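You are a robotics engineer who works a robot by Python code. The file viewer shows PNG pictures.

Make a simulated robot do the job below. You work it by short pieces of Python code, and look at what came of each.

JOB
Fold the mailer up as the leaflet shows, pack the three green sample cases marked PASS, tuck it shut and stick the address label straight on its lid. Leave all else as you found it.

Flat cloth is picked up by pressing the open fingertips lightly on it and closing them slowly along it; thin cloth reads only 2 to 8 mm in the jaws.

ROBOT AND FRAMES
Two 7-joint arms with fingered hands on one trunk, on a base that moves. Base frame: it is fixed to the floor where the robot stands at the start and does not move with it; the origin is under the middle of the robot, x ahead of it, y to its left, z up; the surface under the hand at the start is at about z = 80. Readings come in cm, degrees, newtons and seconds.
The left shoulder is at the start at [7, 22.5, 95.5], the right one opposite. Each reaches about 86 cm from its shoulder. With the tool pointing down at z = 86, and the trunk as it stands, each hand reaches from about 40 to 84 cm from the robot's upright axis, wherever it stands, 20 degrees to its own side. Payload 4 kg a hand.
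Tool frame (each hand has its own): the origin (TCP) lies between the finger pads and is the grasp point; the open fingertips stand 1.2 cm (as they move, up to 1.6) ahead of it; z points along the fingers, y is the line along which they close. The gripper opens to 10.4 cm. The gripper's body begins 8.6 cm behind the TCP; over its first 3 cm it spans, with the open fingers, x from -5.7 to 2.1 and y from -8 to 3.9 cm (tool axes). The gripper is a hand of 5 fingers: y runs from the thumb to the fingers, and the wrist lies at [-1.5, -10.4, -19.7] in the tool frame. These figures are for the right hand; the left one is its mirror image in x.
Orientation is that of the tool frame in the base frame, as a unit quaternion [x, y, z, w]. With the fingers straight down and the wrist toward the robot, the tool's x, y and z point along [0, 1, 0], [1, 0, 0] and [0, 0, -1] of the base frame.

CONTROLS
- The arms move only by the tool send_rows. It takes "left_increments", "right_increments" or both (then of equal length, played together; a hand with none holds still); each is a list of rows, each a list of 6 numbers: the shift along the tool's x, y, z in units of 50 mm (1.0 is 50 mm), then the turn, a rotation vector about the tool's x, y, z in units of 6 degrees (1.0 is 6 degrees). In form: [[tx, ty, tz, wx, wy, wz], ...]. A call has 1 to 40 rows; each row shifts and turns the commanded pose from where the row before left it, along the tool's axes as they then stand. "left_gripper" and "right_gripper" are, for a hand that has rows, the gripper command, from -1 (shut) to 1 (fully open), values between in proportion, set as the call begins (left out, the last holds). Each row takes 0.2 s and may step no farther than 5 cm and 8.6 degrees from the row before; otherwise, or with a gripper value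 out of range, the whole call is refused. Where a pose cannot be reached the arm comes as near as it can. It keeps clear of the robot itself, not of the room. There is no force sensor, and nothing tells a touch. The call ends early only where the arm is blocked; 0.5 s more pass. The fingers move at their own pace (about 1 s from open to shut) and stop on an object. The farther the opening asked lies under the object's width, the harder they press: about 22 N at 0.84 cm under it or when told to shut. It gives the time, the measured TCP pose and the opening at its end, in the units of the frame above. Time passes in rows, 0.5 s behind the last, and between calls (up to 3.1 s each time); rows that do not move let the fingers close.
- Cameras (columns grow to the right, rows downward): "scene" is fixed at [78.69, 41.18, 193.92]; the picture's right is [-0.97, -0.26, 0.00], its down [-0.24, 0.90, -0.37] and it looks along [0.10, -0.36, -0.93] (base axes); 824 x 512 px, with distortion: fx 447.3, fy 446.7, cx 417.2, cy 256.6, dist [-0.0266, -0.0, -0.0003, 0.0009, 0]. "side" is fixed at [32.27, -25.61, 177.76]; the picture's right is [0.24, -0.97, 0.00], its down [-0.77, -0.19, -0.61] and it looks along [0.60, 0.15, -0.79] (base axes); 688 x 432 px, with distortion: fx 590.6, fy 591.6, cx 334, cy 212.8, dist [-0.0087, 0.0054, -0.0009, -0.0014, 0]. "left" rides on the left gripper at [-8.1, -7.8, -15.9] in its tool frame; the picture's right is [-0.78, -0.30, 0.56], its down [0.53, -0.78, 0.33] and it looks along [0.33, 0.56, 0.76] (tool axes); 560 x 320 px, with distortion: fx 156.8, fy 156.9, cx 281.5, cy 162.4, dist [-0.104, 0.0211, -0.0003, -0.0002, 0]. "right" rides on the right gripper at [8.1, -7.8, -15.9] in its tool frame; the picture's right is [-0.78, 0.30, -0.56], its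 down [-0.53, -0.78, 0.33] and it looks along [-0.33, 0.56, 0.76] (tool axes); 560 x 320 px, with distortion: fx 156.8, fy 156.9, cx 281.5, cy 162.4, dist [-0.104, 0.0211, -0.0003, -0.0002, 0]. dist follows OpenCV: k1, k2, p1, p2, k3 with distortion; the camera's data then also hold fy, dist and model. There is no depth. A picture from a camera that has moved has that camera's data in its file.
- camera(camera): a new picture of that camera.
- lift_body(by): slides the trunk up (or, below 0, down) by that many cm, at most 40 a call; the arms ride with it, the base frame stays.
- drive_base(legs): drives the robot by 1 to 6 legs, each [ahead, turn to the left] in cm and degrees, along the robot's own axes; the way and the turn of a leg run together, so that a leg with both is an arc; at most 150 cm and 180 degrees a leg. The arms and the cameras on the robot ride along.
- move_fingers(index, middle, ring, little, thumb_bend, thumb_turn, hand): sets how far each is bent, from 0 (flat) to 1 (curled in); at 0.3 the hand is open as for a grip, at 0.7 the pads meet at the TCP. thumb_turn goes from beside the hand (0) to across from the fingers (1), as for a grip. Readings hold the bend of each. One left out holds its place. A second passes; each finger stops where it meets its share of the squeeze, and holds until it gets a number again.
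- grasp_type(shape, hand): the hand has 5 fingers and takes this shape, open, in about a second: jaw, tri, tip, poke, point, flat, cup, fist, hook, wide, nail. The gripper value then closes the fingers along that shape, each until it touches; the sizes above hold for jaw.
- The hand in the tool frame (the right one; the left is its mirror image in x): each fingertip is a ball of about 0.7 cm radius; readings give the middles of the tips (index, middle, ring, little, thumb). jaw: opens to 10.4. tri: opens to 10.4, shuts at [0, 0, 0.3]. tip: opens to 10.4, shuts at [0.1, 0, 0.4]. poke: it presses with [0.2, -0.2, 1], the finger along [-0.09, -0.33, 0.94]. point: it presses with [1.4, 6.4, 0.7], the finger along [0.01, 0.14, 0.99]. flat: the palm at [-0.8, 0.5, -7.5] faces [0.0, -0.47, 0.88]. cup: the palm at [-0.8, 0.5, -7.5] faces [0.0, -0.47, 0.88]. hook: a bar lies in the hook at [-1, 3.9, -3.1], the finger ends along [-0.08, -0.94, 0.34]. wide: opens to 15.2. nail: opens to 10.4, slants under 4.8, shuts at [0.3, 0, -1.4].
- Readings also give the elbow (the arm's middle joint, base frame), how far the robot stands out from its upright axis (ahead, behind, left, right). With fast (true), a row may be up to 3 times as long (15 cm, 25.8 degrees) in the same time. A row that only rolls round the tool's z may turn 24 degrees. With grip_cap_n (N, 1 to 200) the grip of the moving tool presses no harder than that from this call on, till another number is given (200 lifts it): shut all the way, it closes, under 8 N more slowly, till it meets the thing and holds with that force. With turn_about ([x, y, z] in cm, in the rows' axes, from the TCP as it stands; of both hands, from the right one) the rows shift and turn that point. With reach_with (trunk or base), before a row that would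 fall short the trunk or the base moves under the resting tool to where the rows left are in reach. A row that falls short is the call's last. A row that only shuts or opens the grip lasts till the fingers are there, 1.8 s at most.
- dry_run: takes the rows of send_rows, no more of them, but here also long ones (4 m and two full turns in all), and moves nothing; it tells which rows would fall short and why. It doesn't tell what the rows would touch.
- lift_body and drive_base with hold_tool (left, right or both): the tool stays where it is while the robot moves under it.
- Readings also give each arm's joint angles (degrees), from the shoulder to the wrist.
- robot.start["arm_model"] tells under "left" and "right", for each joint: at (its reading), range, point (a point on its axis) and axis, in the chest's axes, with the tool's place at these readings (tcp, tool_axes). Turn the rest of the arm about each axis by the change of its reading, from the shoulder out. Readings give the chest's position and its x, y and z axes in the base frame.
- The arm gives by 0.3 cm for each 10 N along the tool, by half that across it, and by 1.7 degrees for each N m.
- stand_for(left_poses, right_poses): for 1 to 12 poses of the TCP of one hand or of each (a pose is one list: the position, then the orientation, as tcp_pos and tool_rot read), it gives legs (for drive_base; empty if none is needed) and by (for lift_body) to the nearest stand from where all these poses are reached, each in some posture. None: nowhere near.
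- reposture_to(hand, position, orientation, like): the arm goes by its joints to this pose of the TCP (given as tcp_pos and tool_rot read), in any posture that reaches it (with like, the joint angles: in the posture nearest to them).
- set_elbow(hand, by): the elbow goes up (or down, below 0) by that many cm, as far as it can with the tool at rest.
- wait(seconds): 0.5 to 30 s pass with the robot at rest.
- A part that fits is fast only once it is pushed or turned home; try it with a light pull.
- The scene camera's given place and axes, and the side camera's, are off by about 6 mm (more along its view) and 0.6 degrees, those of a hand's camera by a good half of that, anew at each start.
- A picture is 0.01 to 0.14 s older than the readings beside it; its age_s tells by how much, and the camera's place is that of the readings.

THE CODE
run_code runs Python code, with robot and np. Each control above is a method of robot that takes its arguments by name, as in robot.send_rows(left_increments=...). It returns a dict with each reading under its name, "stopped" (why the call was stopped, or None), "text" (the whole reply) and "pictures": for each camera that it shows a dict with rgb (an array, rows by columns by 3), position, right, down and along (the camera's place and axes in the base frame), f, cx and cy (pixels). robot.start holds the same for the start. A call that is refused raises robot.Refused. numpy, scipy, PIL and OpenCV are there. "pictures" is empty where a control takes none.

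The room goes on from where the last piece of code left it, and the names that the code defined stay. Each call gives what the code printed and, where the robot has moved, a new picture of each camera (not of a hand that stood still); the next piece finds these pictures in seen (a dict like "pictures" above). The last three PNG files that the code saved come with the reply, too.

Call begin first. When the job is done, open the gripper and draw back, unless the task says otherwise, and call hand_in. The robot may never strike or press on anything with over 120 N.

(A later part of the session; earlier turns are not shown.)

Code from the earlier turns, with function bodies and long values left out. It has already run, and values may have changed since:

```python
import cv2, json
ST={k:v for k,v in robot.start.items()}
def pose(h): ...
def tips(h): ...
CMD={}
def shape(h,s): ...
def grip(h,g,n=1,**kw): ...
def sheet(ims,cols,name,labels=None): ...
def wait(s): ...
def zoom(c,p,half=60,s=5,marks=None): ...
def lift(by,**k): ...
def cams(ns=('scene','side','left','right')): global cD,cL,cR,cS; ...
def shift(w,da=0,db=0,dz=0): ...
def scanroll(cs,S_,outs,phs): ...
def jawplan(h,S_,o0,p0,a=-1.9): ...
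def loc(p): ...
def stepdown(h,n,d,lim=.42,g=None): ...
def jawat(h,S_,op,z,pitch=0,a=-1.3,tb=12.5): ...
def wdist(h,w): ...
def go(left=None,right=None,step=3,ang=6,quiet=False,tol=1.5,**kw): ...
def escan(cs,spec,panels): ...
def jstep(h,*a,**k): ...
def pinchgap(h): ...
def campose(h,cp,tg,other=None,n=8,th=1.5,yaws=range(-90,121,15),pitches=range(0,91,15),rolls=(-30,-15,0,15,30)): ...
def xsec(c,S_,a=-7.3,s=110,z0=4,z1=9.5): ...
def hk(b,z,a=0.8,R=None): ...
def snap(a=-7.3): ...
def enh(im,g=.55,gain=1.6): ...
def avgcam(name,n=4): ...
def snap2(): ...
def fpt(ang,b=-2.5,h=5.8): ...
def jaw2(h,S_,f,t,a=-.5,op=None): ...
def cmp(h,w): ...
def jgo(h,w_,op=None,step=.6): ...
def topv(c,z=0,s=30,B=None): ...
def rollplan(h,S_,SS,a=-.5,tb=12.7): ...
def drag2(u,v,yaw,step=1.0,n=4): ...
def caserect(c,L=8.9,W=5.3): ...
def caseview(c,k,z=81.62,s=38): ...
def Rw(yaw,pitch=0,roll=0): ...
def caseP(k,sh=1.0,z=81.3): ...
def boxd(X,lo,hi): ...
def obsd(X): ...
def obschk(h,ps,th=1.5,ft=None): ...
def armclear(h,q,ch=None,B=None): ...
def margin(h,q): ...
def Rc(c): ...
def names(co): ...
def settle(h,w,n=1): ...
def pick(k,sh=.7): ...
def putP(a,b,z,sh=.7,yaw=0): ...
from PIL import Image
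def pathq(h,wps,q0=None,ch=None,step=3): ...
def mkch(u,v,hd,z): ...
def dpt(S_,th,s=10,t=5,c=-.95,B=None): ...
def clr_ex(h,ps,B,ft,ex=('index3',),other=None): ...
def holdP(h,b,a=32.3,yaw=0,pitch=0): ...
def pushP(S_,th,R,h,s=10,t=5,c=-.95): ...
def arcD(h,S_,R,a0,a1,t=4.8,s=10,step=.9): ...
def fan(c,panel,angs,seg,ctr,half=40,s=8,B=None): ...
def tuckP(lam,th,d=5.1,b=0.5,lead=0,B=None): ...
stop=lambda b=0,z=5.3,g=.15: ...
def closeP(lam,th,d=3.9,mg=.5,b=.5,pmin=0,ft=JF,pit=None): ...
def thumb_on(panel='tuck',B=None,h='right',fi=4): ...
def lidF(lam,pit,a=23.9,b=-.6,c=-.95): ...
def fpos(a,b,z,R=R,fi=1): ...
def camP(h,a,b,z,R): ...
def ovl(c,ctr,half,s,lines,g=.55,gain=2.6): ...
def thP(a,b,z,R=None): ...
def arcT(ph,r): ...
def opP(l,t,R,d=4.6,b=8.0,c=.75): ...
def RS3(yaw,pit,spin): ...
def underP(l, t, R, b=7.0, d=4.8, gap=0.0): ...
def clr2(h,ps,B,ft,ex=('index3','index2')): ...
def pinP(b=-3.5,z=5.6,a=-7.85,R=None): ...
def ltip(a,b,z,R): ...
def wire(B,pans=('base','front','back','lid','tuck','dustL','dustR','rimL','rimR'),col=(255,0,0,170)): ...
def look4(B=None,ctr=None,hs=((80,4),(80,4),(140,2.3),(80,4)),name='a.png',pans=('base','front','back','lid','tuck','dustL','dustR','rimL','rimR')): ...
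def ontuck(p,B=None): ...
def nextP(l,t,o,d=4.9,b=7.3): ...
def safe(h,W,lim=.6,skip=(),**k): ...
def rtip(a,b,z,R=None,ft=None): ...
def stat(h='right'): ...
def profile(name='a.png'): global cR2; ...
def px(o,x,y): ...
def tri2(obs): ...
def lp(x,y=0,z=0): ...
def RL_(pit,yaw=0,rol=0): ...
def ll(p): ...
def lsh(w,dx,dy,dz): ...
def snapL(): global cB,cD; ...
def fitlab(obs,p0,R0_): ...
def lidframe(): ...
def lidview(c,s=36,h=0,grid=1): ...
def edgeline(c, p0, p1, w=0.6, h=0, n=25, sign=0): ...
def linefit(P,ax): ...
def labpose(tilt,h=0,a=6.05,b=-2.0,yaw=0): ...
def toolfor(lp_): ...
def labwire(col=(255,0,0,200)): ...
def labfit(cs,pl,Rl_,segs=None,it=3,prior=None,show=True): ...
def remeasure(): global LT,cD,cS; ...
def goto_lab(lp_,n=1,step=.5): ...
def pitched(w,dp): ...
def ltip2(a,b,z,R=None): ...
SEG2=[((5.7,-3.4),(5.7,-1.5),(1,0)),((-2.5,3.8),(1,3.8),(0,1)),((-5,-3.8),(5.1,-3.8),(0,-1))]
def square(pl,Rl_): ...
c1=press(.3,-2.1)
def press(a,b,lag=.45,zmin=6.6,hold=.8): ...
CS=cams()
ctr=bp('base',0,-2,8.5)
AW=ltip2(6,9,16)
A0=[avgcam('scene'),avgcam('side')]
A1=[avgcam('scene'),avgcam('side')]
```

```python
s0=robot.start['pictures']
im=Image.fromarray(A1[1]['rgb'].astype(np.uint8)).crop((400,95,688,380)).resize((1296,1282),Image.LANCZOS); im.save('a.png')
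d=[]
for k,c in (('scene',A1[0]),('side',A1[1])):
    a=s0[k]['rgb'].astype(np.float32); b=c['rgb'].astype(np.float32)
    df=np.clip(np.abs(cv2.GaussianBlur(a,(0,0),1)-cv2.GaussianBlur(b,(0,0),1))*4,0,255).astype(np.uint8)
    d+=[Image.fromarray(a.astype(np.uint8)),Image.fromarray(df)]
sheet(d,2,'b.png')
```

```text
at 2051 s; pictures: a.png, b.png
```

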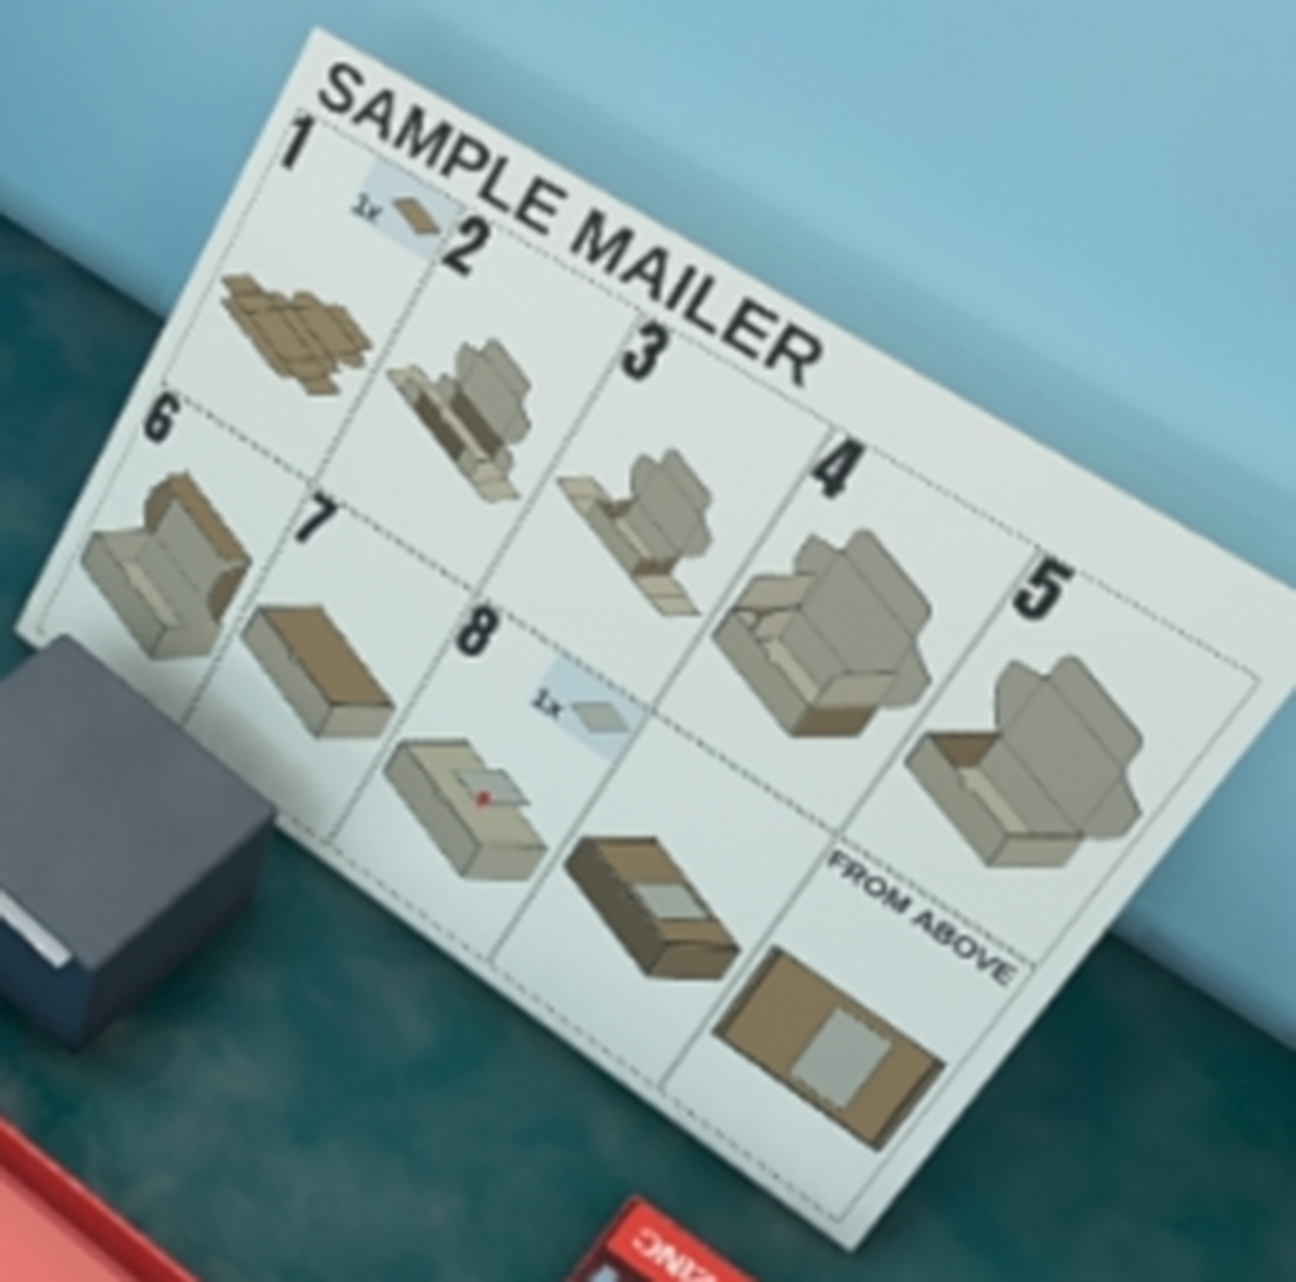

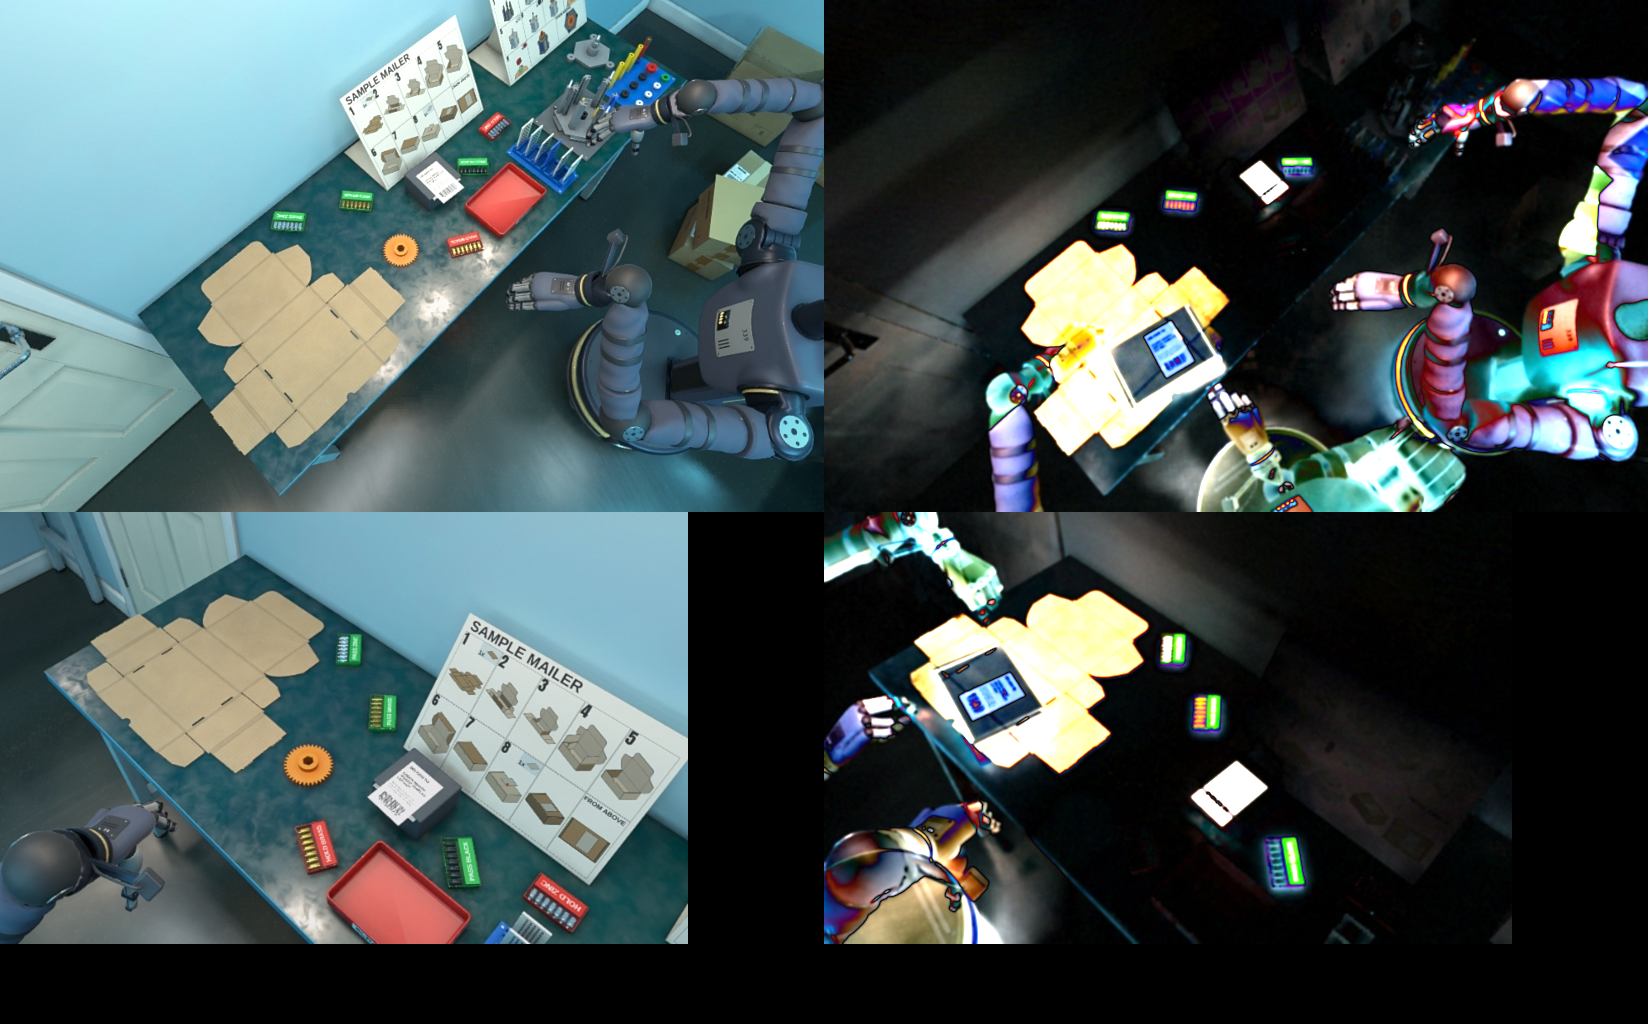

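```python
wl=CMD['left']; wr=CMD['right']
go(left=[shift(wl,-2,4,10)],right=[shift(wr,0,-8,7)],step=2.5)
shape('left','jaw'); shape('right','jaw')
grip('left',1,2,grip_cap_n=200); grip('right',1,2,grip_cap_n=200)
wait(10)
print(ST['left_opening'],ST['right_opening'])
print(np.array([loc(t) for t in tips('right')]).round(1)); print(np.array([loc(t) for t in tips('left')]).round(1))
CS=cams()
A2=[avgcam('scene'),avgcam('side')]
_=labfit(A2,*labpose(0,.3),segs=SEG2)
ctr=bp('base',0,0,5)
sheet([zoom(A2[0],ctr,75,4),zoom(A2[1],ctr,75,4),zoom(CS[2],ctr,75,4),zoom(CS[3],ctr,75,4)],2,'a.png')
```

```text
right hand would fall short: row 4, 5 (row 4: the arm would meet the robot's body; short by 2.2 cm and 0.0 degrees; the last pose is in reach with the trunk moved by 5.0 cm; with reach_with the robot looks for a place from which the rows are in reach)
left fingertips at the last pose, as now bent (base frame): [[113.3, 35.8, 106.4], [115.1, 37.1, 111.1], [116.8, 36.9, 111.7], [118.1, 36.8, 112.3], [113.7, 37.5, 110.5]]
right fingertips at the last pose, as now bent (base frame): [[82.0, 28.8, 104.0], [80.9, 27.6, 104.0], [74.6, 31.4, 104.9], [73.5, 30.9, 105.0], [80.7, 29.3, 101.7]]
Traceback (most recent call last):
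  File "code358", line 2, in <module>
    go(left=[shift(wl,-2,4,10)],right=[shift(wr,0,-8,7)],step=2.5)
    ~~^^^^^^^^^^^^^^^^^^^^^^^^^^^^^^^^^^^^^^^^^^^^^^^^^^^^^^^^^^^^
  File "code88", line 8, in go
    if not d['text'].startswith('every row is in reach'): print(d['text']); raise Halt('dry run')
                                                                            ^^^^^^^^^^^^^^^^^^^^^
Halt: dry run
at 2051 s; pictures: scene, side
```

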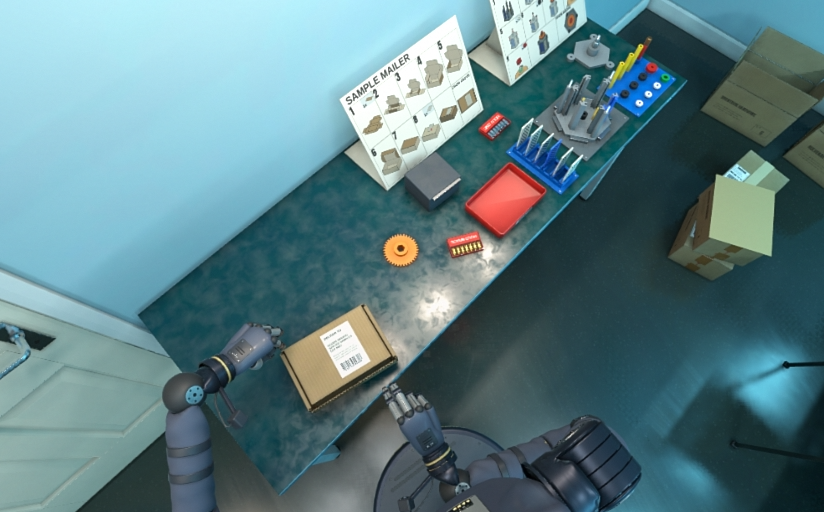

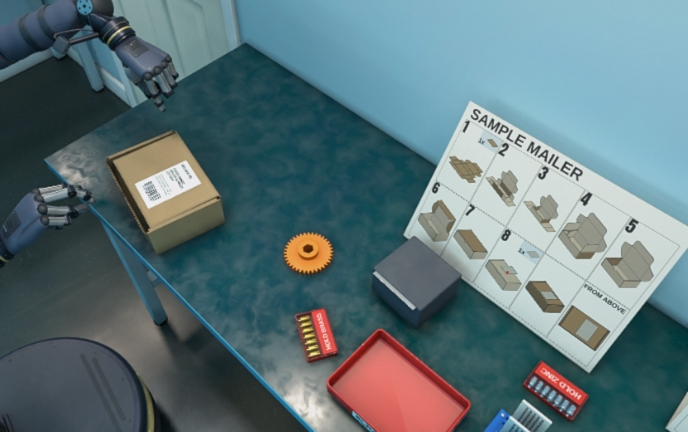

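```python
lift(15)
shape('left','jaw'); shape('right','jaw')
grip('left',1,2,grip_cap_n=200); grip('right',1,2,grip_cap_n=200)
wait(10)
print(ST['left_opening'],ST['right_opening'])
print(np.array([loc(t) for t in tips('right')]).round(1)); print(np.array([loc(t) for t in tips('left')]).round(1))
CS=cams()
A2=[avgcam('scene'),avgcam('side')]
_=labfit(A2,*labpose(0,.3),segs=SEG2)
ctr=bp('base',0,0,5)
sheet([zoom(A2[0],ctr,75,4),zoom(A2[1],ctr,75,4),zoom(CS[2],ctr,75,4),zoom(CS[3],ctr,75,4)],2,'a.png')
```

```text
chest [ 22.89  83.48 136.3 ] []
9.84 10.3
[[-12.7  -5.3  34.9]
 [-12.5  -6.9  35.1]
 [-12.9  -8.6  35.3]
 [-14.6 -10.2  35.6]
 [-18.1  -5.8  24.7]]
[[ 7.1  3.8 32.9]
 [ 8.8  4.2 32.8]
 [10.3  4.9 33.3]
 [11.6  6.2 34.9]
 [ 4.2 14.7 29.5]]
n 84 res 0.03 bloom [ 0.08 -0.06] ypr [-0.33 -0.7   0.69] far [ 5.99 -2.15  0.34] ctr [ 0.29 -2.12  0.27]
at 2067 s; pictures: scene, right, left, side, a.png
```

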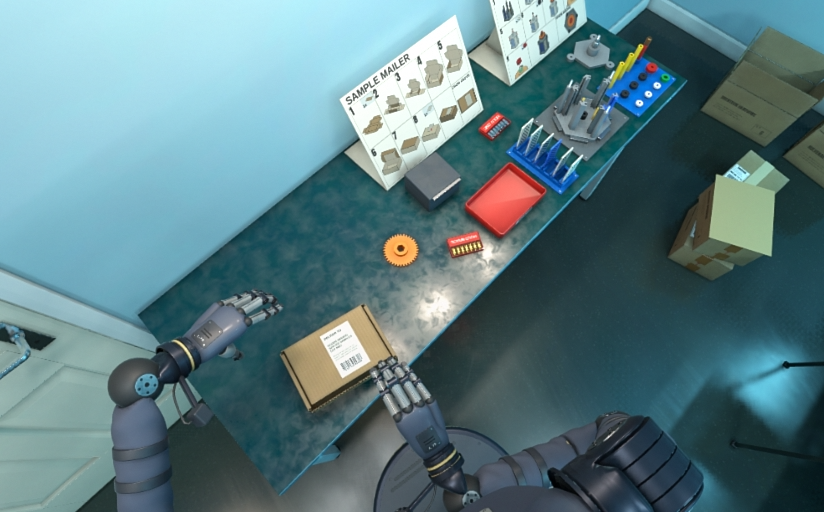

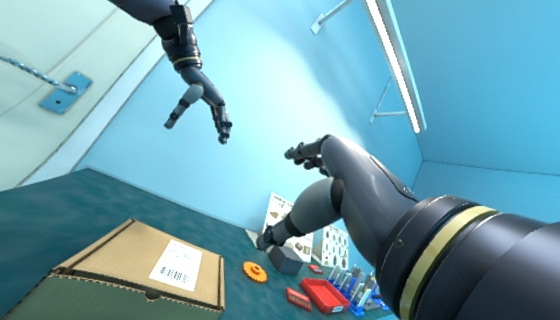

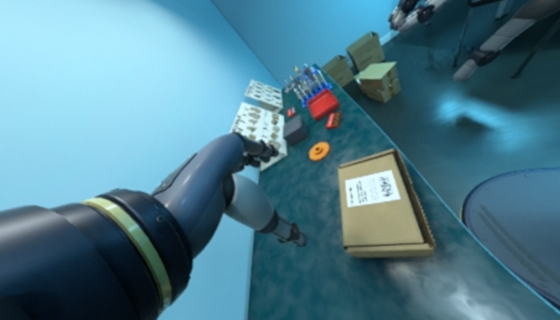

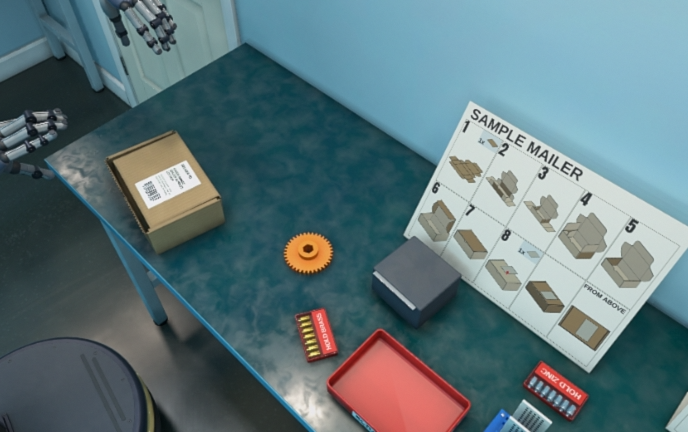

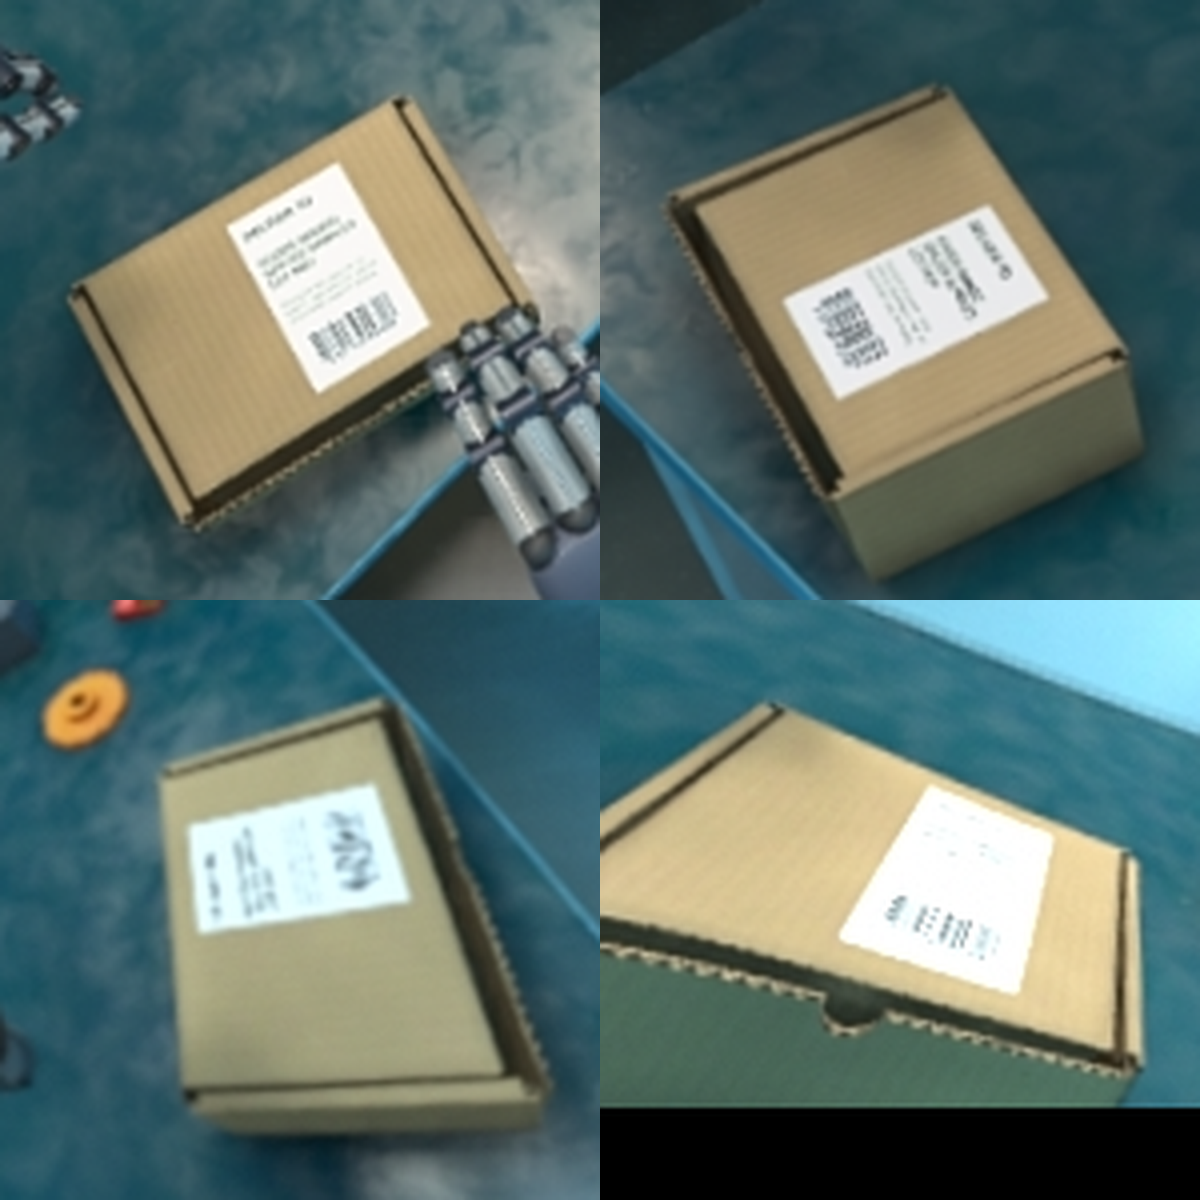

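Request:
hand_in()

```text
Handed in.
```

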